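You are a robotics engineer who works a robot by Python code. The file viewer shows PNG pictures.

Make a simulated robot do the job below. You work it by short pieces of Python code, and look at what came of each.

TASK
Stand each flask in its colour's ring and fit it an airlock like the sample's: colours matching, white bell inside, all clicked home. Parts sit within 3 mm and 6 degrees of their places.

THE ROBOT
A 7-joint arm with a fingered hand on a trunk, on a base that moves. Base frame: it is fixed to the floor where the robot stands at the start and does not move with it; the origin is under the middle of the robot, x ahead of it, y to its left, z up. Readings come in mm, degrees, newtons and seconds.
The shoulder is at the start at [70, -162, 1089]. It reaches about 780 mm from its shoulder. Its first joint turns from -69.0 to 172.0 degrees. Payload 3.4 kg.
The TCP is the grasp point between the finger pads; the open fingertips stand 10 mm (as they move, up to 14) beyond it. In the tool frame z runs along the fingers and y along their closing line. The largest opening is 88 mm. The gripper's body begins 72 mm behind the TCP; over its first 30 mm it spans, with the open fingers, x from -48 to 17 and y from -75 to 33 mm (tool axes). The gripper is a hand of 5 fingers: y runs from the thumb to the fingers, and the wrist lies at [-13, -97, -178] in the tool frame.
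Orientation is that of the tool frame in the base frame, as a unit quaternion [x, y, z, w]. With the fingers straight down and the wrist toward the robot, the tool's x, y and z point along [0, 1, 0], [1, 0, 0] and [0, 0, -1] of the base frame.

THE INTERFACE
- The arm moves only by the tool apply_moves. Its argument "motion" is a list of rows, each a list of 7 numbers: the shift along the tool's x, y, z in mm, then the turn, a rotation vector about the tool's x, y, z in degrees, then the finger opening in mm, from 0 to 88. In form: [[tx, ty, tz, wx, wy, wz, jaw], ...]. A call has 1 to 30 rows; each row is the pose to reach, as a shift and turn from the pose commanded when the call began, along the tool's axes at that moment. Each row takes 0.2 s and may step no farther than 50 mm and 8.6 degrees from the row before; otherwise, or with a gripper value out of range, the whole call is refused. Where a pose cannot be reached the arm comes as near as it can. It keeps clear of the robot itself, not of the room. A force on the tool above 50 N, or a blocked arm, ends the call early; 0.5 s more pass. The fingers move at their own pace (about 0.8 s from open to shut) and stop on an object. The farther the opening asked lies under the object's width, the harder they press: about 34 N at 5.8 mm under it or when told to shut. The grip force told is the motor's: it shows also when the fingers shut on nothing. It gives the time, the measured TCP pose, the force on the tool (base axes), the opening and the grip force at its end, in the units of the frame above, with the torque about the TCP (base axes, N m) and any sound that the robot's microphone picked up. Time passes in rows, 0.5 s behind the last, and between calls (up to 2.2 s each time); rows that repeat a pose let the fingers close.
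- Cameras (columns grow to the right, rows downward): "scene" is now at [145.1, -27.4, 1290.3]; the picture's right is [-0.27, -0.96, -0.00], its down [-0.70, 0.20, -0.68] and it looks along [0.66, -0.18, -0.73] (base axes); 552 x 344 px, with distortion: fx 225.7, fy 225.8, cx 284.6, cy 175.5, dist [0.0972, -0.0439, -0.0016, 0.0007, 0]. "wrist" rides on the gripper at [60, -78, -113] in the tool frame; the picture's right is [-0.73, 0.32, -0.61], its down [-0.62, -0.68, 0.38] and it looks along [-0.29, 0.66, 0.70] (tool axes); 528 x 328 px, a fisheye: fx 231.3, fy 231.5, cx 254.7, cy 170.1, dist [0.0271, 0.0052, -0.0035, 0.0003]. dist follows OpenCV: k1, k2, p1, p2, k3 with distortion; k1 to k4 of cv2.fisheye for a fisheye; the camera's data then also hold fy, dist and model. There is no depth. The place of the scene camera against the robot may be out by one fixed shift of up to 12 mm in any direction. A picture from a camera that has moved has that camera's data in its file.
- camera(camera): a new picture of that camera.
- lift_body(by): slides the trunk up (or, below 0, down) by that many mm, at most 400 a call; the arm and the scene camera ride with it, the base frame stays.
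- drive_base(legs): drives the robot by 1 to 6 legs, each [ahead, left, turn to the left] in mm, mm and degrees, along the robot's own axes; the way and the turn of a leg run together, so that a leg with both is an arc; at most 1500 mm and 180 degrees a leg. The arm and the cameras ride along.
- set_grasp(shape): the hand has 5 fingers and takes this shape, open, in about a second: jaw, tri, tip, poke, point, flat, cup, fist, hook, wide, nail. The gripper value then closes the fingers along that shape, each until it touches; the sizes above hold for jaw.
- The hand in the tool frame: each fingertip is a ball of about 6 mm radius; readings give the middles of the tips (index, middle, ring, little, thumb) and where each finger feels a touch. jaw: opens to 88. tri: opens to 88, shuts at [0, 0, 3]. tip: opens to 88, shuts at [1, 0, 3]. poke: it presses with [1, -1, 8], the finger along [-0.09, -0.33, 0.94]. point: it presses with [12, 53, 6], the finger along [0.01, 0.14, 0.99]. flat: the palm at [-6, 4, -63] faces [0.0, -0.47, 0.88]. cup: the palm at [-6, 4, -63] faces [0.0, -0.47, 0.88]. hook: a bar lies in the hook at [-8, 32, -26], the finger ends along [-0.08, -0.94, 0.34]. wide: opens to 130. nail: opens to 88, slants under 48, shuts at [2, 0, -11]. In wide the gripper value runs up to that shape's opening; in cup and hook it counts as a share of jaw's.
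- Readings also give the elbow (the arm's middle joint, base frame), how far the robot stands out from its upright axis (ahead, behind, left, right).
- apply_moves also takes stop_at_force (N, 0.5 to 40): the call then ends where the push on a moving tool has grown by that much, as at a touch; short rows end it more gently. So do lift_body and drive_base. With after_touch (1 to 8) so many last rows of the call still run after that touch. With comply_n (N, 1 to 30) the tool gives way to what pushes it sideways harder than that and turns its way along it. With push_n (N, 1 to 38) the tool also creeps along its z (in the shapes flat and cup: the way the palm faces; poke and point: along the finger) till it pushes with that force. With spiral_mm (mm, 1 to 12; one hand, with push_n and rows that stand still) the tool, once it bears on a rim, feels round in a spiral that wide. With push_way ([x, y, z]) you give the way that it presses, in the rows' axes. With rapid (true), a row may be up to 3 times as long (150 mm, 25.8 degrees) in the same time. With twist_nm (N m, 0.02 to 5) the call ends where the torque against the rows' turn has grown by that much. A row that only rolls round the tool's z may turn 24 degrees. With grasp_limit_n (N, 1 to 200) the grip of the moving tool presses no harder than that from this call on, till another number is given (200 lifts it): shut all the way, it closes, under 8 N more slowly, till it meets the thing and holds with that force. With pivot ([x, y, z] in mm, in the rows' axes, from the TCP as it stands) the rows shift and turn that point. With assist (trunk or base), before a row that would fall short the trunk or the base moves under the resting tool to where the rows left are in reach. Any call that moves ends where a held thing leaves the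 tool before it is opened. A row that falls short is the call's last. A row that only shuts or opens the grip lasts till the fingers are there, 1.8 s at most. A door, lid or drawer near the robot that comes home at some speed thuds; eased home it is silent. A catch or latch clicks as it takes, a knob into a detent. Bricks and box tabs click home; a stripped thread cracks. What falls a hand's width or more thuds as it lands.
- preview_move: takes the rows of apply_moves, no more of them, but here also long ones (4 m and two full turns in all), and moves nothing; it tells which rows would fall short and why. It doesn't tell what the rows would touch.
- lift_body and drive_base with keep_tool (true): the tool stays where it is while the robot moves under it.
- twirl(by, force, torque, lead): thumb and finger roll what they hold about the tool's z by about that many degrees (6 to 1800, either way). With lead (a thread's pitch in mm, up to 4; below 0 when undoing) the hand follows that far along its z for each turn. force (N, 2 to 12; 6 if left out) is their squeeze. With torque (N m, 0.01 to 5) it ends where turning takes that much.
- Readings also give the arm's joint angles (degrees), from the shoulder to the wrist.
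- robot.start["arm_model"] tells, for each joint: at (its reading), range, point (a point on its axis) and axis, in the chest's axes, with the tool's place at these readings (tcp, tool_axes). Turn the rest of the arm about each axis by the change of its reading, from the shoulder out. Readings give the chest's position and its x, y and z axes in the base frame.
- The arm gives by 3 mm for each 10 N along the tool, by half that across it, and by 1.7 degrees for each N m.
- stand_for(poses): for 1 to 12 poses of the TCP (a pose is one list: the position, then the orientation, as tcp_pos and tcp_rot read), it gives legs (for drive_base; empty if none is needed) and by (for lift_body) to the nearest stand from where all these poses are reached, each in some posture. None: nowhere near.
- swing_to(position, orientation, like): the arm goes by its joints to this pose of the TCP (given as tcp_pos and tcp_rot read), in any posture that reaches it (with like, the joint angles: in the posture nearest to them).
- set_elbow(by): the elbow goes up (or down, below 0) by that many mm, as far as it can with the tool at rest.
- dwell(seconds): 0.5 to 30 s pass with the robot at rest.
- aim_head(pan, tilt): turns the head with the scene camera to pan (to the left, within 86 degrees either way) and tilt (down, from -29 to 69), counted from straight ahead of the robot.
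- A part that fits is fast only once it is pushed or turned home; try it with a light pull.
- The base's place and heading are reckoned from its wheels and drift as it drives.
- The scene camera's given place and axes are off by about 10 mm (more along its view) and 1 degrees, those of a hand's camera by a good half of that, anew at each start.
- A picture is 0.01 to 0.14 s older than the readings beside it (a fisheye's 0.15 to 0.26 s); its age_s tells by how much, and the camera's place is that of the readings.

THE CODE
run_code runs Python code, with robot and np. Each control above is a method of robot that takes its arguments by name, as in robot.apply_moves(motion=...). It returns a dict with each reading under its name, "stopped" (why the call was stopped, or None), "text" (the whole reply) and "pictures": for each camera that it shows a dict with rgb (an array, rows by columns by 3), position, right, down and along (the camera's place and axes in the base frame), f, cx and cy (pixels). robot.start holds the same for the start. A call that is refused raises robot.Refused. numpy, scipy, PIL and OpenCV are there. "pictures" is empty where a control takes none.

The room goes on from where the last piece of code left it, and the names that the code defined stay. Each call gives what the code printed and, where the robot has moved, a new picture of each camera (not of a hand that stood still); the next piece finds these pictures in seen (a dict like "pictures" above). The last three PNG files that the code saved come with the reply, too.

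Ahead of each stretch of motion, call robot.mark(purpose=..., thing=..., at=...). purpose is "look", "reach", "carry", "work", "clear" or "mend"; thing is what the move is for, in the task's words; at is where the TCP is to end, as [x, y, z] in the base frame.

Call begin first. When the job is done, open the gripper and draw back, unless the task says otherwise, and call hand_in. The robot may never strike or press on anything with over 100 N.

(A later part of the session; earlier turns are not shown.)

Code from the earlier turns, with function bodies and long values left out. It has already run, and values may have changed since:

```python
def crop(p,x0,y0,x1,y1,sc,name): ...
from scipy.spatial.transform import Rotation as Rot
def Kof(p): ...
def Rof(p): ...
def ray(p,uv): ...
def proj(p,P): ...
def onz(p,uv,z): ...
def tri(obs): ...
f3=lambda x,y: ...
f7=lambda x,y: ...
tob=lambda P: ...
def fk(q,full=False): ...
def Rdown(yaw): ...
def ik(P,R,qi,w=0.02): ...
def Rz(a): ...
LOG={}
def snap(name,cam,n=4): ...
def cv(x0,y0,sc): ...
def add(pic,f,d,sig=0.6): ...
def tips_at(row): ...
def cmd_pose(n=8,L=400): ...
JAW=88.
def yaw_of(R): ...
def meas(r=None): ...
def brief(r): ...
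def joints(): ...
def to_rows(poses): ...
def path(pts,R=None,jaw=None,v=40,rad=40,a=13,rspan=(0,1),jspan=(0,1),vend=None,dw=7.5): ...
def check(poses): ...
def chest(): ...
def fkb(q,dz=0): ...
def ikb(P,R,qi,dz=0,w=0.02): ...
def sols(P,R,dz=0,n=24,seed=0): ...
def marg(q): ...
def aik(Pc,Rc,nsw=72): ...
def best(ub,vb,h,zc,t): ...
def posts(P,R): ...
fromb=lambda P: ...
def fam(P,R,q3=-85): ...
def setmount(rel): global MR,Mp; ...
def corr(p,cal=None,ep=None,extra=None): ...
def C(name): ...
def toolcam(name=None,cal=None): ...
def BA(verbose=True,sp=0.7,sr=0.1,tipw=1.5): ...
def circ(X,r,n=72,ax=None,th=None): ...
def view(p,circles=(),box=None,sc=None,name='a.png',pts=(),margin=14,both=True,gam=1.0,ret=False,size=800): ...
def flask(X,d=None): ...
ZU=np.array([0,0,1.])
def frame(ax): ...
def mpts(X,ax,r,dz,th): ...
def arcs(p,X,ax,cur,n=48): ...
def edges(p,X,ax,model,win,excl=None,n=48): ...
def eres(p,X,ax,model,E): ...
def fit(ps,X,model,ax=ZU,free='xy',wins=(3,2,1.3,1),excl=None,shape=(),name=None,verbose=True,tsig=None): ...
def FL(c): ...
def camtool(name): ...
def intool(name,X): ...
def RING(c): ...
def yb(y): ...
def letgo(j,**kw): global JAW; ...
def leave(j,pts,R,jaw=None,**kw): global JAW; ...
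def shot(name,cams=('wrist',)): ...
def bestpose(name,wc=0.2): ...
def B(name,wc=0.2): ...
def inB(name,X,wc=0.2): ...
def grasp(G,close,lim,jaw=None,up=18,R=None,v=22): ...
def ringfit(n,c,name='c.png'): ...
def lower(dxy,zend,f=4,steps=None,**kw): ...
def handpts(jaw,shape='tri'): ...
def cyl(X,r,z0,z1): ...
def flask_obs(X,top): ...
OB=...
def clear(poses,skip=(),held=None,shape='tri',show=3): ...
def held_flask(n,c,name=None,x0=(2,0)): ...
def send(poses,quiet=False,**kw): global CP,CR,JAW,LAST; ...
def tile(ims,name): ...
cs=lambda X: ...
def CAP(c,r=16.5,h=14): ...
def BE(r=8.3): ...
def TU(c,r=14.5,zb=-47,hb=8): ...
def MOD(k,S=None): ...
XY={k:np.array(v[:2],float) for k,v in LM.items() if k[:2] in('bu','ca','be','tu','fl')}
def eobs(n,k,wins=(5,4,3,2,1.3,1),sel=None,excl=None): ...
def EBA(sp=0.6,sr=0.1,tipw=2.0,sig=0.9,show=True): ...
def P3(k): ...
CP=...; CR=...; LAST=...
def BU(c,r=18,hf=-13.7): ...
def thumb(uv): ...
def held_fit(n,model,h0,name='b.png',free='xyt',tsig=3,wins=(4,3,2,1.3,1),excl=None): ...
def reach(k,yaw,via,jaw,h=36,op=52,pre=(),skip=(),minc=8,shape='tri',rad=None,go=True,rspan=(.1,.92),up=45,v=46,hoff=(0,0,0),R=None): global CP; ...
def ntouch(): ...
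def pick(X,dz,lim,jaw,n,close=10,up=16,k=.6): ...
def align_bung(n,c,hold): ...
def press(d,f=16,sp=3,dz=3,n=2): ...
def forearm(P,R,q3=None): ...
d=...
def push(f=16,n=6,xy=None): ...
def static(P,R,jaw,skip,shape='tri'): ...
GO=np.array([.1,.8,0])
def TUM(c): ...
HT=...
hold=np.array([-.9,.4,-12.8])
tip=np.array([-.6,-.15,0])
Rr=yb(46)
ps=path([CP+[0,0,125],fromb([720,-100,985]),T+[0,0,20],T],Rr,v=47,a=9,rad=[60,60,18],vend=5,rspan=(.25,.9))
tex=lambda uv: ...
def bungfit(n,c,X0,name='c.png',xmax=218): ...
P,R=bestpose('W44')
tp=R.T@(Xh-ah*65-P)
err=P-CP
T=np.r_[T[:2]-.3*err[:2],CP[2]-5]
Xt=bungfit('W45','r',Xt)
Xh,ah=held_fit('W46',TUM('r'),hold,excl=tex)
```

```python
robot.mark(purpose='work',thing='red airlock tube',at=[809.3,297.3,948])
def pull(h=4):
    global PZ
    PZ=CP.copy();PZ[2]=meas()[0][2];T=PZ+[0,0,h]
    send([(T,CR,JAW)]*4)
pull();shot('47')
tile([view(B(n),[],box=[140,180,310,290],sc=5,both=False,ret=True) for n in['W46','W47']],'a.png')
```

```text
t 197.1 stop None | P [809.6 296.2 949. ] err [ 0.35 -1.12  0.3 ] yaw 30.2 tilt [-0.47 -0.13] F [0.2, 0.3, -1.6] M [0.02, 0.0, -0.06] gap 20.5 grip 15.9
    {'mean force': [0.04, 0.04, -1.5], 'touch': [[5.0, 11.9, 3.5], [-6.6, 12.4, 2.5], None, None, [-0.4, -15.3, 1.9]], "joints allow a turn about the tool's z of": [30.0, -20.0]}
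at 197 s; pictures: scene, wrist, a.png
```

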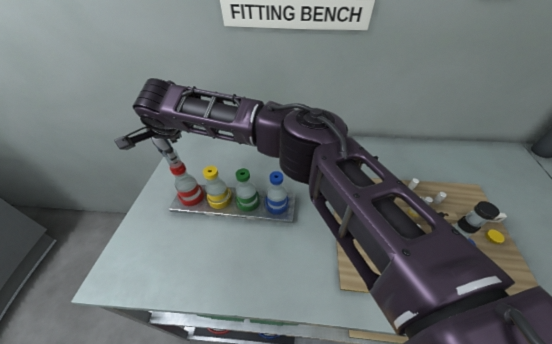

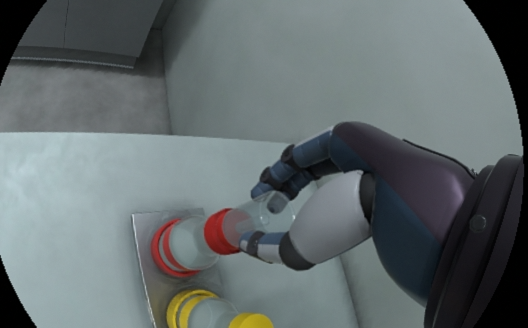

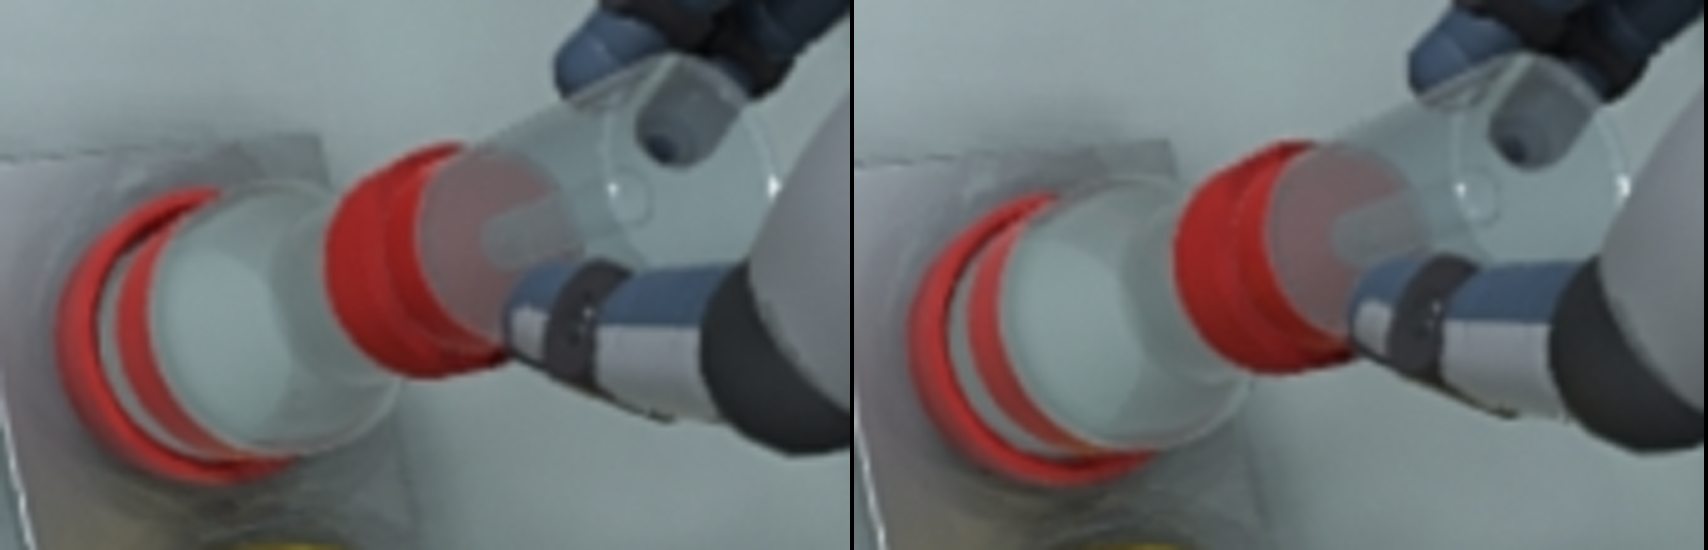

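```python
def add_tube(c): OB['fl_'+c]=OB['fl_'+c][:4]+[cyl(XY['rg_'+c],15,907,958)]
add_tube('r')
robot.mark(purpose='reach',thing='yellow airlock tube',at=[632,-321,826])
via=[[725,100,965],[712,-128,925]]
if reach('tu_y',-42,via,44,h=34,op=46,pre=[PZ-[0,0,.7]],skip=('fl_r',),rspan=(.1,.85),rad=[25,70,35],up=42):
    shot('48',('wrist','scene'))
    X,_,_=fit(B('W48'),P3('tu_y'),TUM('y'),free='xy',wins=(5,4,3,2,1.3,1),name='b.png');print(bestpose('W48')[0],CP)
    clear([(X-CR@GO+[0,0,-12],CR,42)],skip=('tu_y',));print(forearm(X+[0,0,-12],CR))
```

```text
23 rows: every row is in reach
clearance [('tu_y', 26.8, 22, [7.0, 28.0, 3.0]), ('sample', 33.2, 22, [-33.0, -23.0, -110.0]), ('fl_y', 54.5, 1, [0.0, -29.0, 2.0])]
t 203.0 stop None | P [ 632.1 -321.3  872.2] err [ 0.37 -0.72  0.24] yaw -58.3 tilt [-0.03  0.11] F [0.7, -1.0, -0.3] M [0.01, 0.01, 0.0] gap 44.8 grip 0.1
    {"joints allow a turn about the tool's z of": [50.0, -60.0]}
   q [108.1, 87.7, -128.0, 111.8, 43.2, -72.4, 100.8] elbow [304.4, -342.6, 1143.5] chest [201.5, 118.4, 1154.2] base [165.1, 117.5, 4.0] tips [[6.3, 28.0, 3.1], [-7.6, 28.0, 4.3], [-20.9, -6.2, -46.1], [-29.6, -7.3, -51.8], [0.1, -29.3, 2.9]]
fit [ 632.17 -319.54  837.96] tilt  n 78 med 0.23 sd [0.14 0.08] 
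[ 631.44 -320.63  871.64] [ 631.73 -320.58  871.96]
clearance [('be2', 20.4, 0, [-7.0, 27.0, 3.0]), ('sample', 23.4, 0, [-33.0, -36.0, -117.0]), ('be3', 26.4, 0, [0.0, -27.0, 2.0])]
(51.3, array([  96.,   83., -126.,  108.,   39.,  -66.,  109.]))
at 203 s; pictures: scene, wrist, b.png
```

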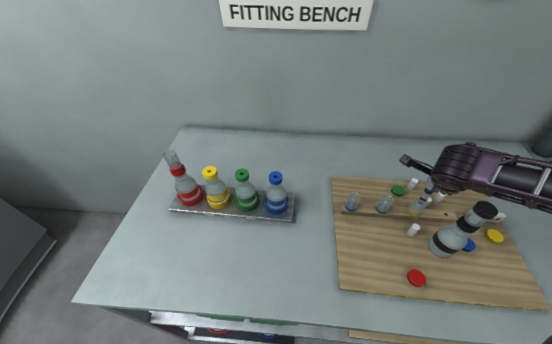

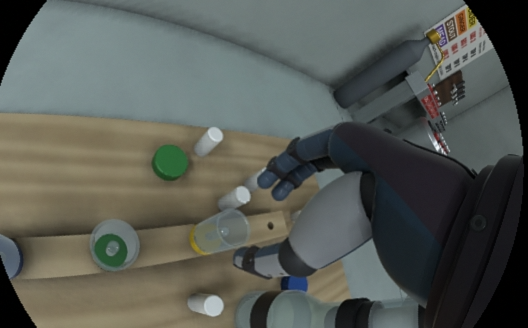

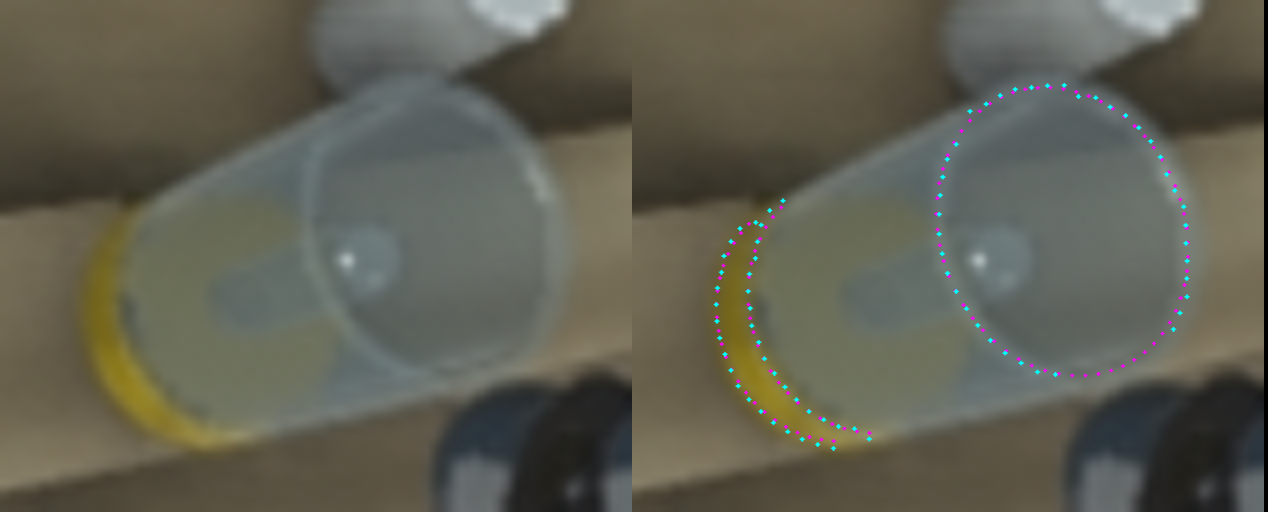

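```python
BT={}
for c,ns in[('y',['W32','W33','W36','W37']),('g',['W36','W37'])]:
    BT[c],_,_=fit([B(n) for n in ns],[*XY['rg_'+c],905.5],BU(c),free='xyz',wins=(5,4,3,2,1.3,1))
    BT[c],_,_=fit([B(n) for n in ns],[*BT[c][:2],905.5],BU(c),free='xy')
def tube_carry(c,X,n,yaw,via,rad):
    global hold,Xh,ah,Xt,d
    pick(X,-12,16,42,'W%d'%n,up=22);shot(str(n+1));m='W%d'%(n+1)
    P,R=bestpose(m);Xh,ah=held_fit(m,TUM(c),R.T@([*(P+R@[0,.6,0])[:2],838.8]-P),excl=tex);hold=inB(m,Xh);tp=inB(m,Xh-ah*65)
    Rr=yb(yaw);T=BT[c]+[0,0,6]-Rr@tp;print(T)
    ps=path([CP+[0,0,120]]+[fromb(v) for v in via]+[T+[0,0,22],T],Rr,v=46,a=9,rad=rad,vend=4,rspan=(.25,.88))
    robot.mark(purpose='carry',thing={'y':'yellow','g':'green','b':'blue'}[c]+' airlock tube',at=[float(T[0]),float(T[1]),944])
    if ntouch()==3 and check(ps) and clear(ps[:-3],skip=('tu_'+c,),held=HT,show=4)>8:
        send(ps);joints();shot(str(n+2));m='W%d'%(n+2);OB.pop('tu_'+c)
        Xh,ah=held_fit(m,TUM(c),hold,excl=tex);X2,a2=held_fit(m,TUM(c),hold,excl=tex,free='xyzt',name=None)
        Xt=bungfit(m,c,BT[c]);d=Xt-(Xh-ah*65);print('pose',bestpose(m,0)[0],'cmd',CP,'tip',Xh-ah*65,X2-a2*65,'shift',d)
tube_carry('y',X,48,40,[[705,50,985]],[55,60,20])
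```

```text
fit [784.49 215.08 903.56] tilt  n 182 med 0.26 sd [0.19 0.14 0.22] 
fit [782.95 214.59 905.5 ] tilt  n 195 med 0.36 sd [0.08 0.08] 
fit [760.52 133.12 904.58] tilt  n 89 med 0.08 sd [0.28 0.12 0.28] 
fit [759.59 132.73 905.5 ] tilt  n 104 med 0.27 sd [0.11 0.11] 
6 rows: every row is in reach
t 206.3 stop None | P [ 631.1 -319.2  825.9] err [-0.79 -0.32 -0.06] yaw -58.3 tilt [-0.03  0.11] F [-0.4, -1.6, 0.0] M [-0.01, 0.04, 0.03] gap 20.9 grip 16.3
    {'touch': [[6.1, 14.0, 3.4], [-5.3, 14.2, 3.3], None, None, [-0.4, -14.1, 2.2]], "joints allow a turn about the tool's z of": [70.0, -50.0]}
fit [ 632.4  -320.56  838.8 ] tilt [ 0.41 -0.45] n 80 med 0.25 sd [0.14 0.17 0.35 0.29] 
held in tool [ -0.37   1.88 -12.68] axis in tool [0.14 0.45]
[781.49 214.51 963.82]
26 rows: every row is in reach
clearance [('fl_y', 15.2, 22, [0.0, 0.0, 52.0]), ('fl_b', 22.4, 14, [0.0, 0.0, 52.0]), ('fl_g', 22.6, 17, [0.0, 0.0, 52.0]), ('sample', 23.7, 0, [-33.0, -36.0, -117.0])]
t 212.5 stop None | P [782.2 213.8 962.9] err [ 0.71 -0.71 -0.92] yaw 24.0 tilt [-0.22 -0.13] F [0.2, 0.5, -1.2] M [-0.02, -0.05, 0.0] gap 20.8 grip 16.1
    {'touch': [[6.9, 13.8, 3.4], [-6.2, 13.9, 4.2], None, None, [0.2, -14.4, 1.7]], "joints allow a turn about the tool's z of": [70.0, -60.0]}
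   q [107.3, 13.3, -115.6, 85.3, 72.8, -48.2, 64.2] elbow [543.1, -65.1, 1228.7] chest [203.3, 121.8, 1154.9] base [165.1, 117.5, 4.0] tips [[9.0, 16.2, 2.6], [-7.7, 17.3, 2.8], [-20.9, -3.7, -55.4], [-30.9, -5.7, -58.5], [0.6, -17.5, 1.5]]
fit [783.96 214.33 976.42] tilt [0.29 0.26] n 75 med 0.28 sd [0.15 0.15 0.29 0.29] 
held in tool [ -0.15   1.85 -12.68] axis in tool [0.11 0.15]
fit [783.29 214.87 977.58] tilt [0.36 0.83] n 73 med 0.28 sd [0.41 0.14 0.41 0.34 0.27] 
held in tool [  0.61   1.45 -13.83] axis in tool [0.59 0.45]
fit [784.02 214.66 905.5 ] tilt  n 33 med 0.12 sd [0.11 0.14] 
fit [784.96 214.52 903.39] tilt  n 34 med 0.09 sd [0.73 0.17 1.65] 
pose [782.33 213.49 963.74] cmd [781.49 214.51 963.82] tip [783.63 214.03 911.42] [782.87 213.93 912.58] shift [ 0.39  0.64 -5.92]
at 213 s; pictures: scene, wrist, b.png, c.png
```

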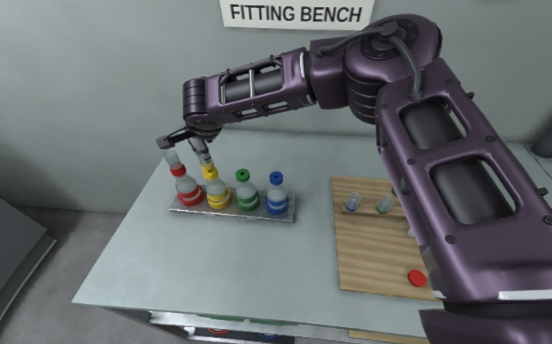

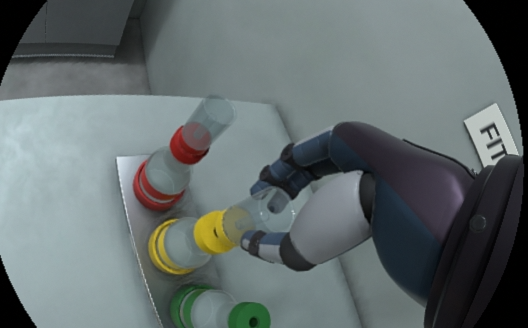

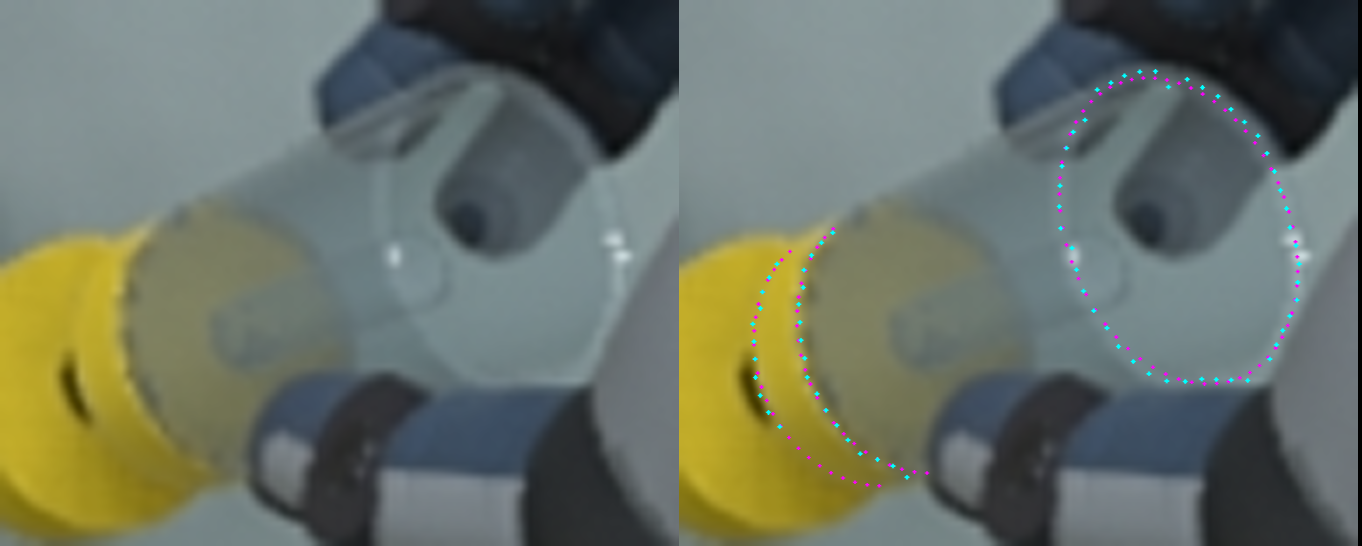

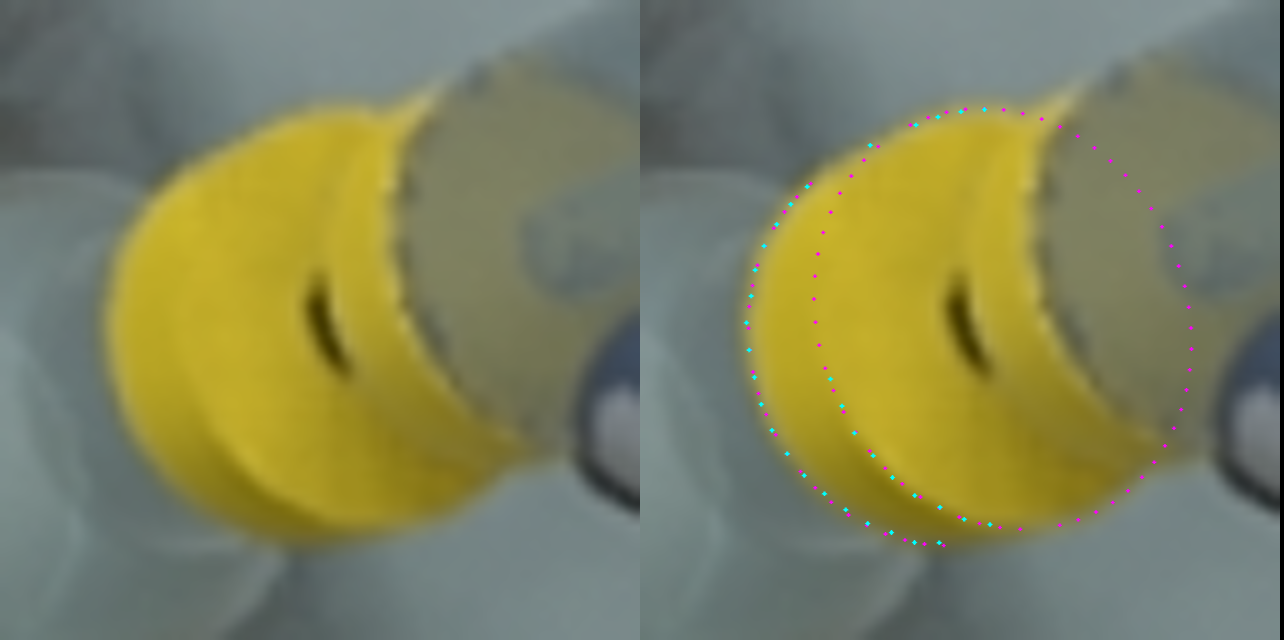

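```python
def seat(d,zseat,f=6,fp=14):
    D=CP[2]-(zseat-6);lower(d[:2],zseat-6,f=f,steps=list(np.linspace(0,D,int(np.ceil(D/3.2))+1)[1:]))
    z=meas()[0][2];h=LAST.get('heard');print('z',z,'expected',zseat,'HEARD',h)
    if h is None and z<zseat+2.5: push(fp,6);h=LAST.get('heard')
    return h
robot.mark(purpose='work',thing='yellow airlock tube',at=[782.5,214.8,944])
h=seat([1.0,.3],944);shot('51');Xh,ah=held_fit('W51',TUM('y'),hold,excl=tex)
```

```text
t 215.0 stop stopped in row 9: the force on the tool changed by as much as was asked; the commanded pose now lies on the row's line, as far along as the tool got | P [781.2 214.5 945.1] err [-1.09 -0.24  1.22] yaw 24.0 tilt [-0.25  0.03] F [0.6, 0.1, -0.3] M [-0.02, -0.02, 0.02] gap 19.7 grip 16.3
    {'touch': [[6.3, 13.7, 4.0], [-5.7, 13.2, 4.5], None, None, [0.1, -14.0, 2.4]], "joints allow a turn about the tool's z of": [70.0, -60.0], 'heard': 'snap', 'stopped in row 9': "the force on the tool changed by as much as was asked; the commanded pose now lies on the row's line, as far along as the tool got"}
z 945.1 expected 944 HEARD snap
fit [783.8  215.35 957.42] tilt [0.13 0.69] n 65 med 0.32 sd [0.16 0.1  0.42 0.34] 
held in tool [ -0.08   1.71 -12.67] axis in tool [0.67 0.24]
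at 215 s; pictures: scene, wrist, b.png
```

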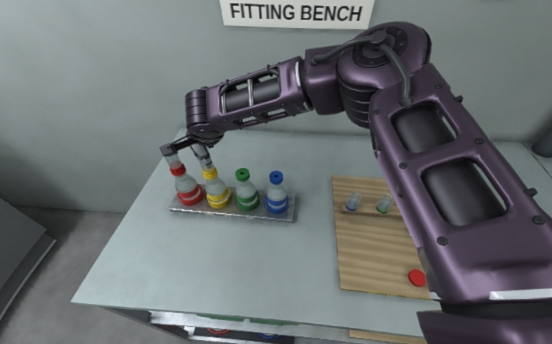

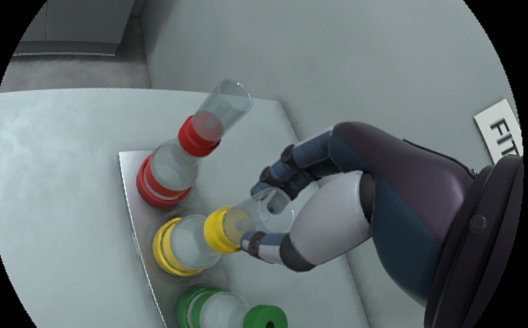

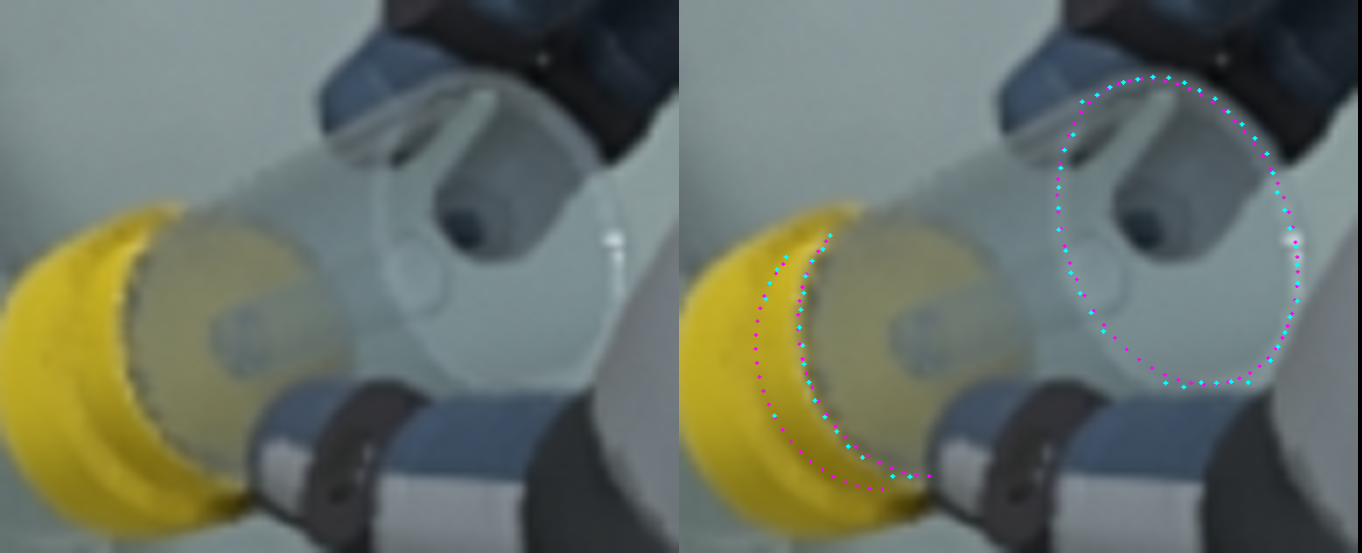

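```python
add_tube('y')
robot.mark(purpose='reach',thing='green airlock tube',at=[655,-240,826])
if reach('tu_g',0,[[705,150,965],[698,-42,915]],44,h=34,op=46,skip=('fl_y',),rspan=(.1,.85),rad=[25,70,30],up=42):
    shot('52',('wrist','scene'))
    X,_,_=fit(B('W52'),P3('tu_g'),TUM('g'),free='xy',wins=(5,4,3,2,1.3,1),name='b.png');print(bestpose('W52')[0],CP)
    clear([(X-CR@GO+[0,0,-12],CR,42)],skip=('tu_g',));print(forearm(X+[0,0,-12],CR))
```

```text
18 rows: every row is in reach
clearance [('tu_g', 26.8, 17, [7.0, 28.0, 3.0]), ('fl_r', 34.1, 0, [9.0, 39.0, -20.0]), ('fl_b', 56.8, 7, [7.0, 29.0, 3.0])]
t 220.4 stop None | P [ 654.8 -239.8  871.8] err [ 0.21 -0.23 -0.16] yaw -16.3 tilt [-0.14  0.18] F [0.0, -0.6, 0.3] M [-0.01, 0.01, 0.0] gap 43.7 grip 0.0
    {"joints allow a turn about the tool's z of": [90.0, -30.0]}
   q [104.8, 88.3, -124.1, 117.4, 44.0, -51.9, 69.1] elbow [299.4, -343.0, 1137.6] chest [202.2, 119.9, 1150.2] base [165.1, 117.5, 4.0] tips [[7.0, 27.8, 4.1], [-6.7, 28.1, 3.4], [-20.5, -5.6, -45.5], [-30.7, -7.0, -51.2], [-0.2, -29.0, 1.7]]
fit [ 656.13 -240.47  837.96] tilt  n 81 med 0.19 sd [0.1  0.11] 
[ 655.09 -239.97  871.5 ] [ 654.59 -239.57  871.96]
clearance [('tu_b', 62.1, 0, [7.0, 27.0, 3.0]), ('sample', 62.2, 0, [-13.0, -76.0, -152.0]), ('be3', 62.2, 0, [0.0, -27.0, 2.0])]
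(62.5, array([  96.,   84., -125.,  113.,   35.,  -45.,   78.]))
at 220 s; pictures: scene, wrist, b.png
```

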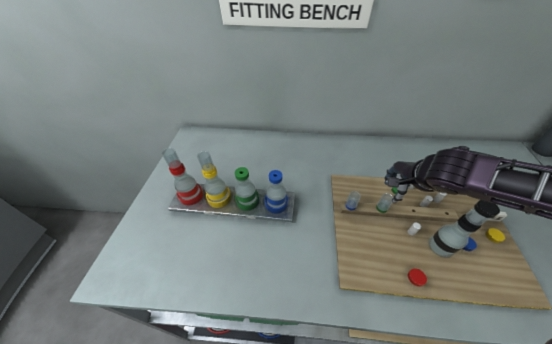

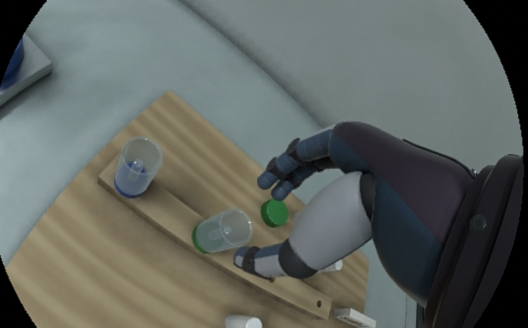

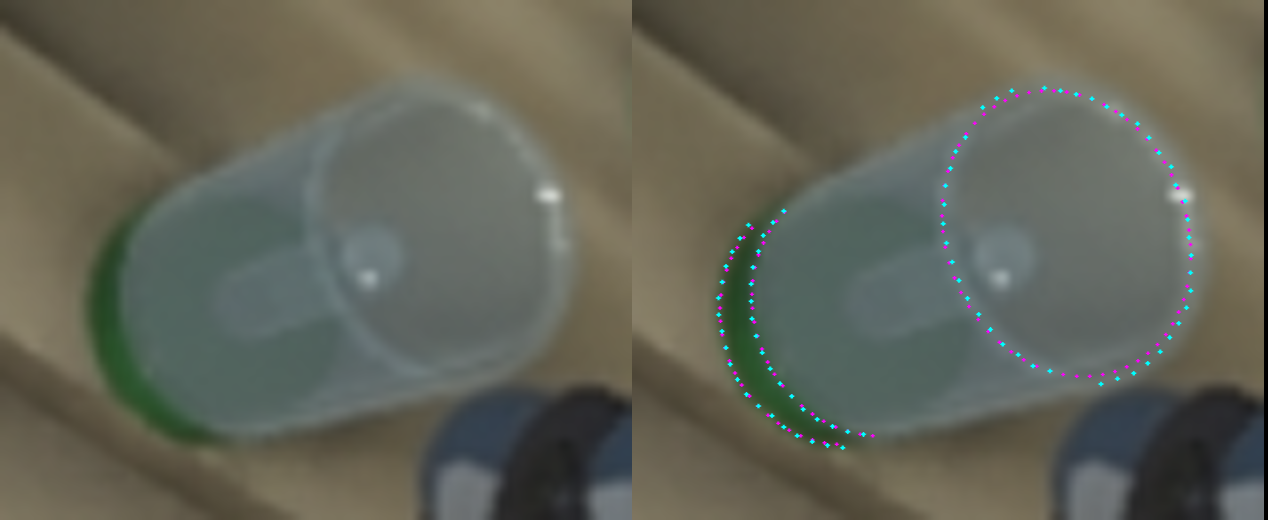

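```python
BT['g']=np.array([760.1,132.9,905.5])
tube_carry('g',X,52,34,[[695,130,985]],[55,50,20])
```

```text
6 rows: every row is in reach
t 223.1 stop None | P [ 655.3 -239.9  827. ] err [0.34 0.15 1.04] yaw -16.3 tilt [-0.05  0.25] F [0.4, 0.7, 0.1] M [-0.05, -0.02, 0.01] gap 19.4 grip 11.2
    {'touch': [[5.9, 13.5, 3.8], [-6.7, 12.8, 3.8], None, None, [-0.9, -14.6, 2.6]], "joints allow a turn about the tool's z of": [110.0, -20.0]}
fit [ 656.52 -240.76  838.8 ] tilt [ 1.94 -0.34] n 82 med 0.20 sd [0.15 0.12 0.28 0.22] 
held in tool [ -0.36   1.36 -11.96] axis in tool [0.48 1.8 ]
[760.47 133.97 964.5 ]
20 rows: every row is in reach
clearance [('fl_g', 17.5, 16, [0.0, 0.0, 52.0]), ('fl_b', 22.7, 11, [0.0, 0.0, 52.0]), ('fl_y', 54.6, 16, [8.0, 22.0, -6.0]), ('tu_b', 56.0, 3, [11.0, 0.0, 35.0])]
t 227.6 stop None | P [760.5 133.2 965.8] err [ 0.03 -0.77  1.3 ] yaw 17.7 tilt [-0.14 -0.19] F [-0.2, 0.2, -1.3] M [0.03, 0.0, -0.02] gap 20.0 grip 11.1
    {'touch': [[6.4, 12.6, 3.7], [-7.2, 13.1, 3.0], None, None, [-0.6, -14.9, 2.8]], "joints allow a turn about the tool's z of": [80.0, -90.0]}
   q [103.7, 29.2, -107.4, 100.8, 63.0, -59.2, 69.2] elbow [533.7, -145.5, 1210.7] chest [202.4, 121.7, 1151.9] base [165.1, 117.5, 4.0] tips [[7.4, 15.5, 3.3], [-7.5, 15.9, 2.5], [-20.6, -2.5, -55.0], [-31.1, -5.2, -59.1], [0.3, -19.2, 2.2]]
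fit [761.68 133.72 977.34] tilt [1.18 2.28] n 67 med 0.17 sd [0.15 0.11 0.28 0.26] 
held in tool [ -0.37   0.45 -11.96] axis in tool [1.74 1.64]
fit [761.53 133.78 977.51] tilt [1.11 2.3 ] n 68 med 0.17 sd [0.41 0.17 0.43 0.35 0.26] 
held in tool [ -0.28   0.33 -12.12] axis in tool [1.79 1.58]
fit [760.09 133.45 905.5 ] tilt  n 36 med 0.12 sd [0.1  0.13] 
fit [760.33 133.36 904.93] tilt  n 36 med 0.12 sd [0.58 0.26 1.41] 
pose [761.26 133.9  965.6 ] cmd [760.47 133.97 964.5 ] tip [760.34 131.14 912.41] [760.27 131.17 912.57] shift [-0.25  2.31 -6.91]
at 228 s; pictures: scene, wrist, b.png, c.png
```

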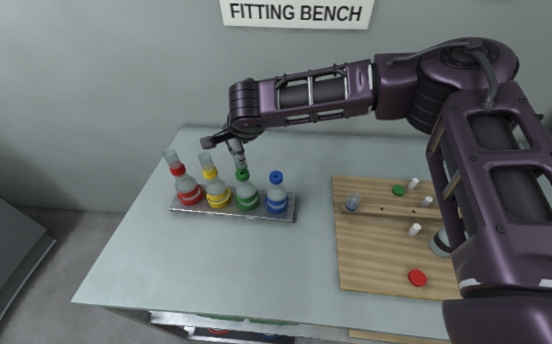

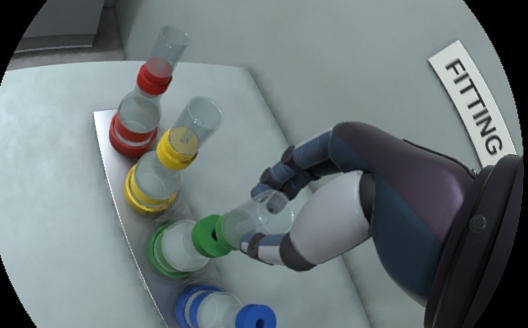

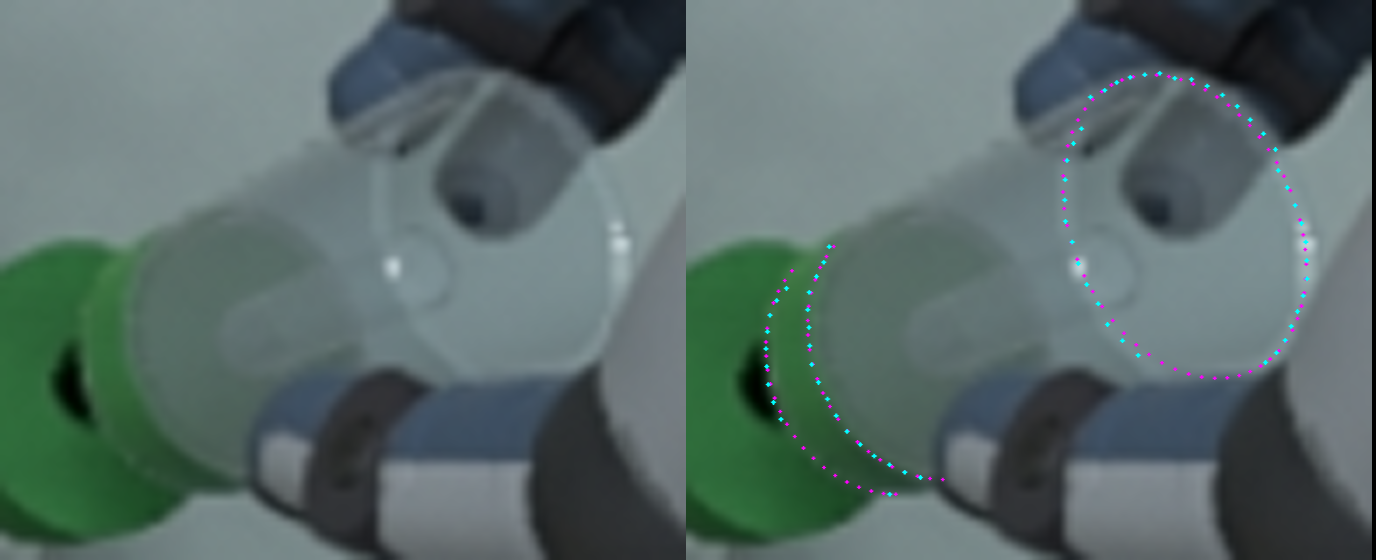

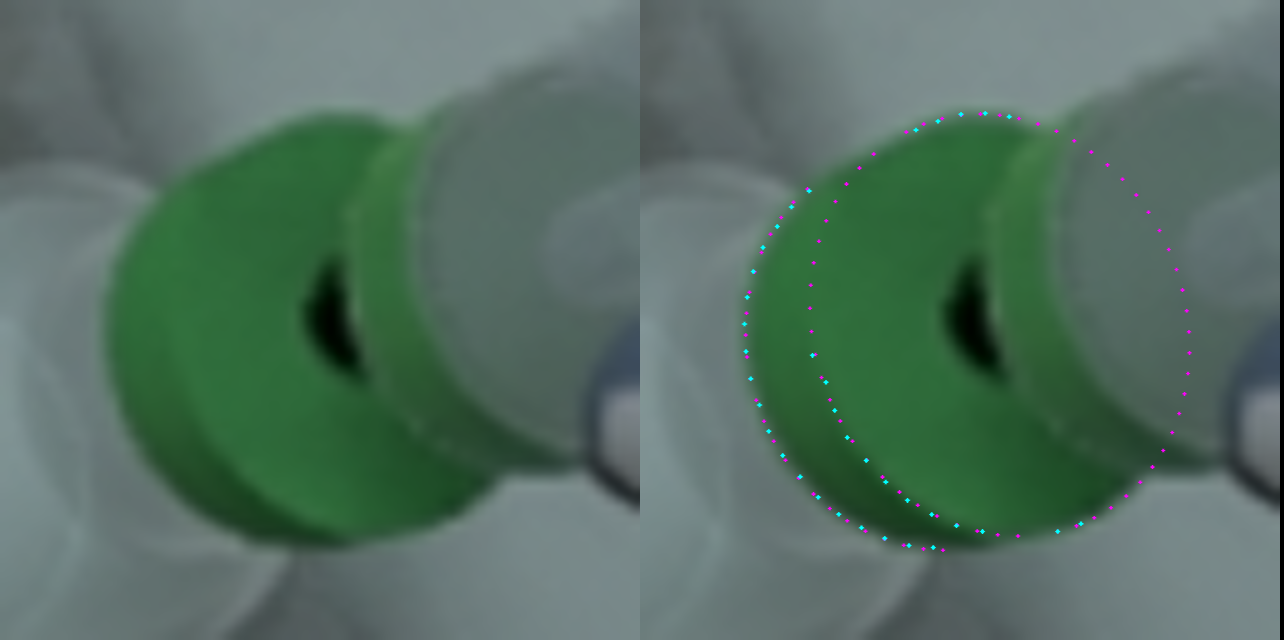

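```python
def insert(n,tip,ah,target,zseat,f=6,fp=14,k=.4,tk=.9,over=6,step=3.2,first=3,dopush=True):
    """tip: held part's lowest centre (base), ah: its axis; moves tip over target, upright, then down"""
    P,R=bestpose(n);P0=bestpose(n,0)[0];rv=np.cross(ah,ZU)*tk;Rc=Rot.from_rotvec(rv).as_matrix()
    newP=np.r_[target[:2],tip[2]]+Rc@(P-tip);sh=(newP-P)[:2]+k*(P0-CP)[:2];print('shift',sh,'turn',np.degrees(rv))
    T=CP+[*sh,0];R2=Rc@CR;D=CP[2]-(zseat-over)
    zs=[first*.4,first]+list(np.linspace(first,D,int(np.ceil((D-first)/step))+1)[1:])
    send([(T-[0,0,z],R2,JAW) for z in zs],stop_at_force=f)
    z=meas()[0][2];h=LAST.get('heard');print('z',z,'expected',zseat,'HEARD',h)
    if dopush and h is None and z<zseat+2.5: push(fp,6);h=LAST.get('heard')
    return h
robot.mark(purpose='work',thing='green airlock tube',at=[759.5,133.4,945])
h=insert('W54',Xh-ah*65,ah,Xt,945);shot('55');Xh,ah=held_fit('W55',TUM('g'),hold,excl=tex)
```

```text
shift [-0.91  0.39] turn [ 2.05 -1.06  0.  ]
t 230.3 stop stopped in row 10: the force on the tool changed by as much as was asked; the commanded pose now lies on the row's line, as far along as the tool got | P [759.1 134.1 944. ] err [-0.46 -0.08  0.66] yaw 17.8 tilt [0.78 1.84] F [-1.1, 0.1, 2.5] M [0.02, -0.01, -0.02] gap 18.9 grip 15.9
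    {'touch': [[6.1, 11.3, 4.6], [-6.4, 12.8, 4.2], None, None, [-0.8, -14.8, 3.3]], "joints allow a turn about the tool's z of": [90.0, -90.0], 'heard': 'snap', 'stopped in row 10': "the force on the tool changed by as much as was asked; the commanded pose now lies on the row's line, as far along as the tool got"}
z 944.0 expected 945 HEARD snap
fit [761.03 133.08 956.35] tilt [2.47 0.5 ] n 63 med 0.21 sd [0.2  0.13 0.41 0.27] 
held in tool [ -0.9    1.72 -11.97] axis in tool [1.3  3.83]
at 230 s; pictures: scene, wrist, b.png
```

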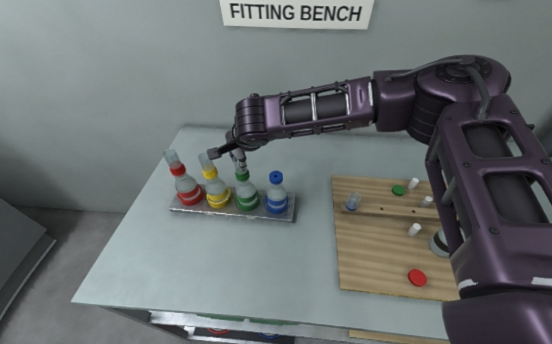

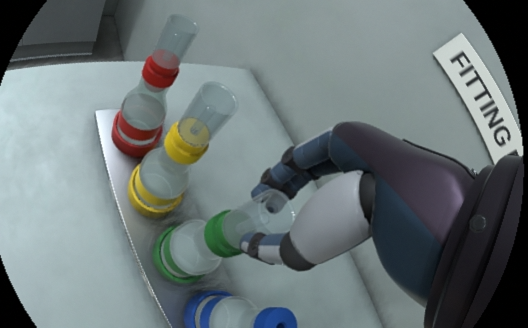

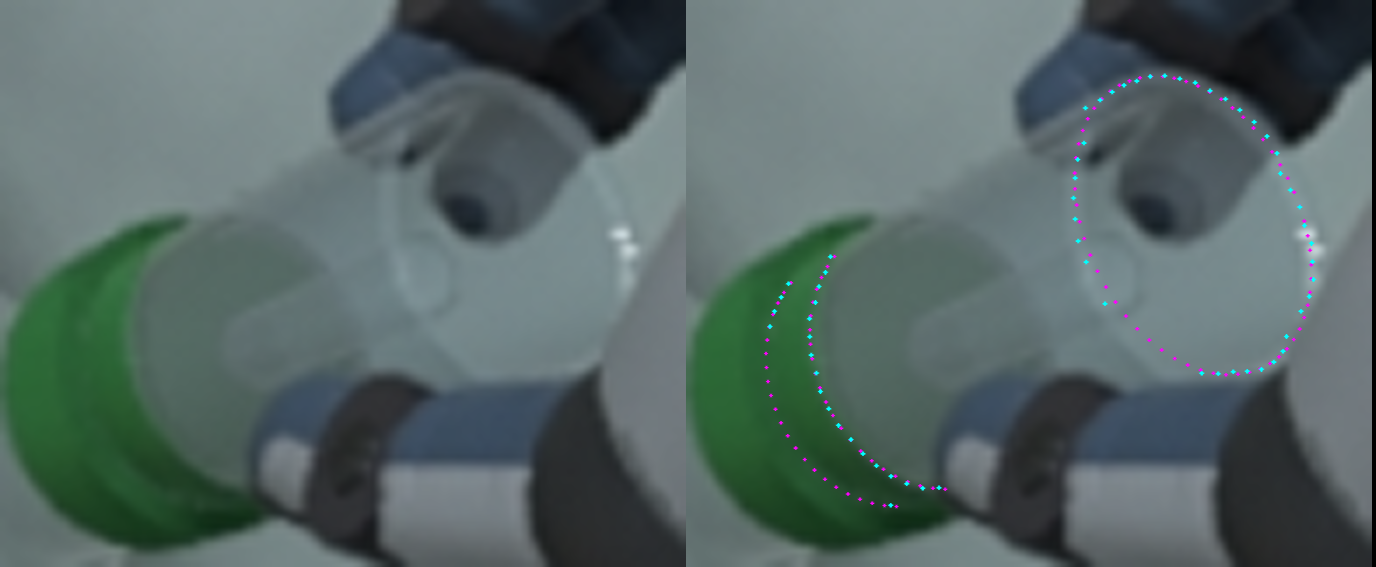

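```python
add_tube('g')
robot.mark(purpose='reach',thing='blue airlock tube',at=[679,-158,826])
if reach('tu_b',15,[[698,200,970],[697,45,915]],44,h=34,op=46,skip=('fl_g',),rspan=(.1,.85),rad=[25,60,30],up=42):
    shot('56',('wrist','scene'))
    X,_,_=fit(B('W56'),P3('tu_b'),TUM('b'),free='xy',wins=(5,4,3,2,1.3,1),name='b.png');print(bestpose('W56')[0],CP)
    clear([(X-CR@GO+[0,0,-12],CR,42)],skip=('tu_b',))
    for n in['W50','W54','W55']:
        try: fit(B(n),[*XY['rg_b'],905.5],BU('b'),free='xy',wins=(5,4,3,2,1.3,1))
        except Exception as e: print(n,'-')
```

```text
14 rows: every row is in reach
clearance [('tu_b', 26.8, 13, [7.0, 28.0, 3.0]), ('fl_y', 37.4, 0, [9.0, 39.0, -20.0]), ('fl_b', 55.8, 5, [7.0, 29.0, 3.0])]
t 234.3 stop None | P [ 677.7 -158.2  872.1] err [-0.22 -0.41  0.14] yaw -0.9 tilt [0.08 0.24] F [0.1, 0.9, -0.1] M [0.02, -0.02, 0.0] gap 44.7 grip 0.1
    {"joints allow a turn about the tool's z of": [100.0, -20.0]}
   q [97.9, 78.5, -117.7, 119.4, 44.4, -49.3, 66.0] elbow [354.0, -330.3, 1145.0] chest [203.2, 119.8, 1148.4] base [165.1, 117.5, 4.0] tips [[7.0, 28.1, 3.9], [-6.8, 28.8, 3.7], [-20.9, -5.6, -46.5], [-29.4, -7.2, -52.3], [-0.5, -30.0, 3.5]]
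fit [ 677.89 -157.18  837.96] tilt  n 79 med 0.20 sd [0.1  0.11] 
[ 677.82 -157.97  871.86] [ 677.92 -157.79  871.96]
clearance [('sample', 124.2, 0, [-13.0, -97.0, -178.0]), ('cap_g', 132.5, 0, [-37.0, 12.0, -32.0]), ('be3', 133.6, 0, [-37.0, -6.0, -47.0])]
numpy/_core/fromnumeric.py:3860: RuntimeWarning: Mean of empty slice.
  return _methods._mean(a, axis=axis, dtype=dtype,
numpy/_core/_methods.py:144: RuntimeWarning: invalid value encountered in scalar divide
  ret = ret.dtype.type(ret / rcount)
fit [733.93  49.96 905.5 ] tilt  n 0 med nan sd [40. 40.] 
fit [733.48  48.81 905.5 ] tilt  n 35 med 0.06 sd [0.13 0.1 ] 
fit [732.49  47.91 905.5 ] tilt  n 27 med 0.07 sd [0.14 0.13]
at 234 s; pictures: scene, wrist, b.png
```

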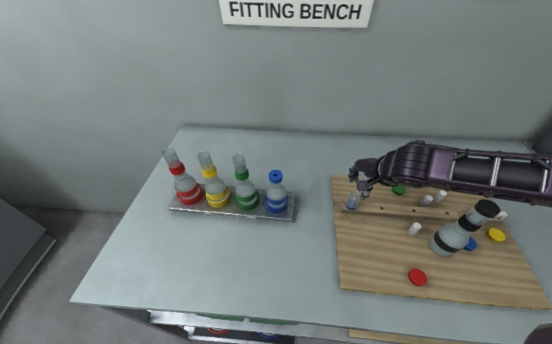

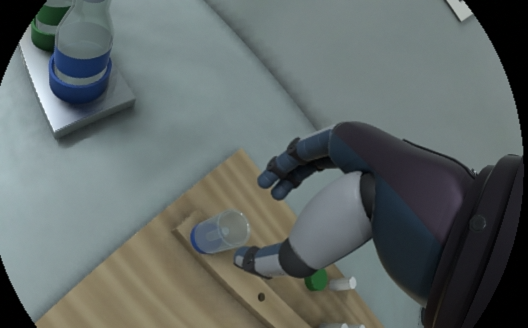

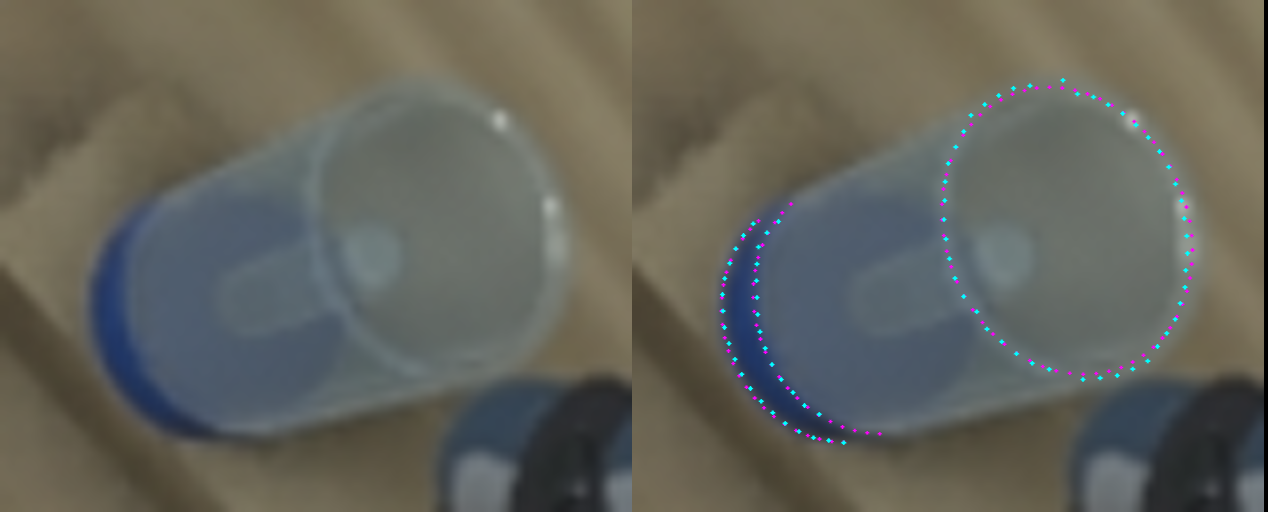

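```python
BT['b']=np.array([733.4,48.8,905.5])
tube_carry('b',X,56,32,[[693,140,984]],[55,40,20])
```

```text
6 rows: every row is in reach
t 237.0 stop None | P [ 676.  -157.6  826.9] err [-1.17 -0.47  0.94] yaw -1.0 tilt [0.08 0.24] F [0.8, -0.5, 0.2] M [0.0, 0.0, -0.01] gap 21.4 grip 12.4
    {'touch': [[5.9, 12.7, 3.3], [-4.2, 13.0, 4.1], None, None, [0.4, -14.7, 2.0]], "joints allow a turn about the tool's z of": [120.0, -20.0]}
fit [ 676.56 -157.29  838.8 ] tilt [-0.45  1.03] n 79 med 0.16 sd [0.13 0.1  0.23 0.21] 
held in tool [  0.64   0.1  -12.63] axis in tool [ 1.26 -0.37]
[732.68  49.41 963.85]
16 rows: every row is in reach
clearance [('fl_b', 17.0, 12, [0.0, 0.0, 52.0]), ('fl_g', 56.2, 12, [8.0, 22.0, -6.0]), ('sample', 124.9, 0, [-13.0, -97.0, -178.0]), ('cap_g', 133.5, 0, [-37.0, 12.0, -32.0])]
t 240.7 stop None | P [732.3  48.6 963.6] err [-0.38 -0.81 -0.25] yaw 15.8 tilt [-0.16 -0.02] F [-0.3, -0.1, -1.3] M [0.03, -0.01, -0.03] gap 20.4 grip 15.3
    {'touch': [[6.2, 13.5, 2.8], [-5.5, 13.3, 4.7], None, None, [-0.1, -14.8, 2.1]], "joints allow a turn about the tool's z of": [90.0, -100.0]}
   q [103.9, 45.8, -107.2, 113.8, 60.1, -60.2, 66.9] elbow [492.2, -223.7, 1199.0] chest [203.8, 120.6, 1152.2] base [165.1, 117.5, 4.0] tips [[8.3, 15.7, 2.2], [-6.9, 15.8, 4.0], [-21.1, -3.5, -54.6], [-30.7, -4.0, -58.8], [0.3, -18.9, 1.8]]
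fit [732.72  48.61 976.21] tilt [0.51 0.24] n 74 med 0.20 sd [0.15 0.12 0.29 0.29] 
held in tool [  0.06   0.35 -12.63] axis in tool [0.15 0.37]
fit [732.5   48.72 976.49] tilt [0.41 0.27] n 74 med 0.21 sd [0.41 0.21 0.47 0.34 0.26] 
held in tool [  0.22   0.17 -12.92] axis in tool [0.2  0.27]
fit [732.97  48.68 905.5 ] tilt  n 30 med 0.11 sd [0.12 0.14] 
fit [733.92  48.42 903.26] tilt  n 31 med 0.12 sd [1.   0.32 2.36] 
pose [732.27  48.22 963.51] cmd [732.68  49.41 963.85] tip [732.14  48.34 911.22] [732.04  48.42 911.5 ] shift [ 0.83  0.33 -5.72]
at 241 s; pictures: scene, wrist, b.png, c.png
```

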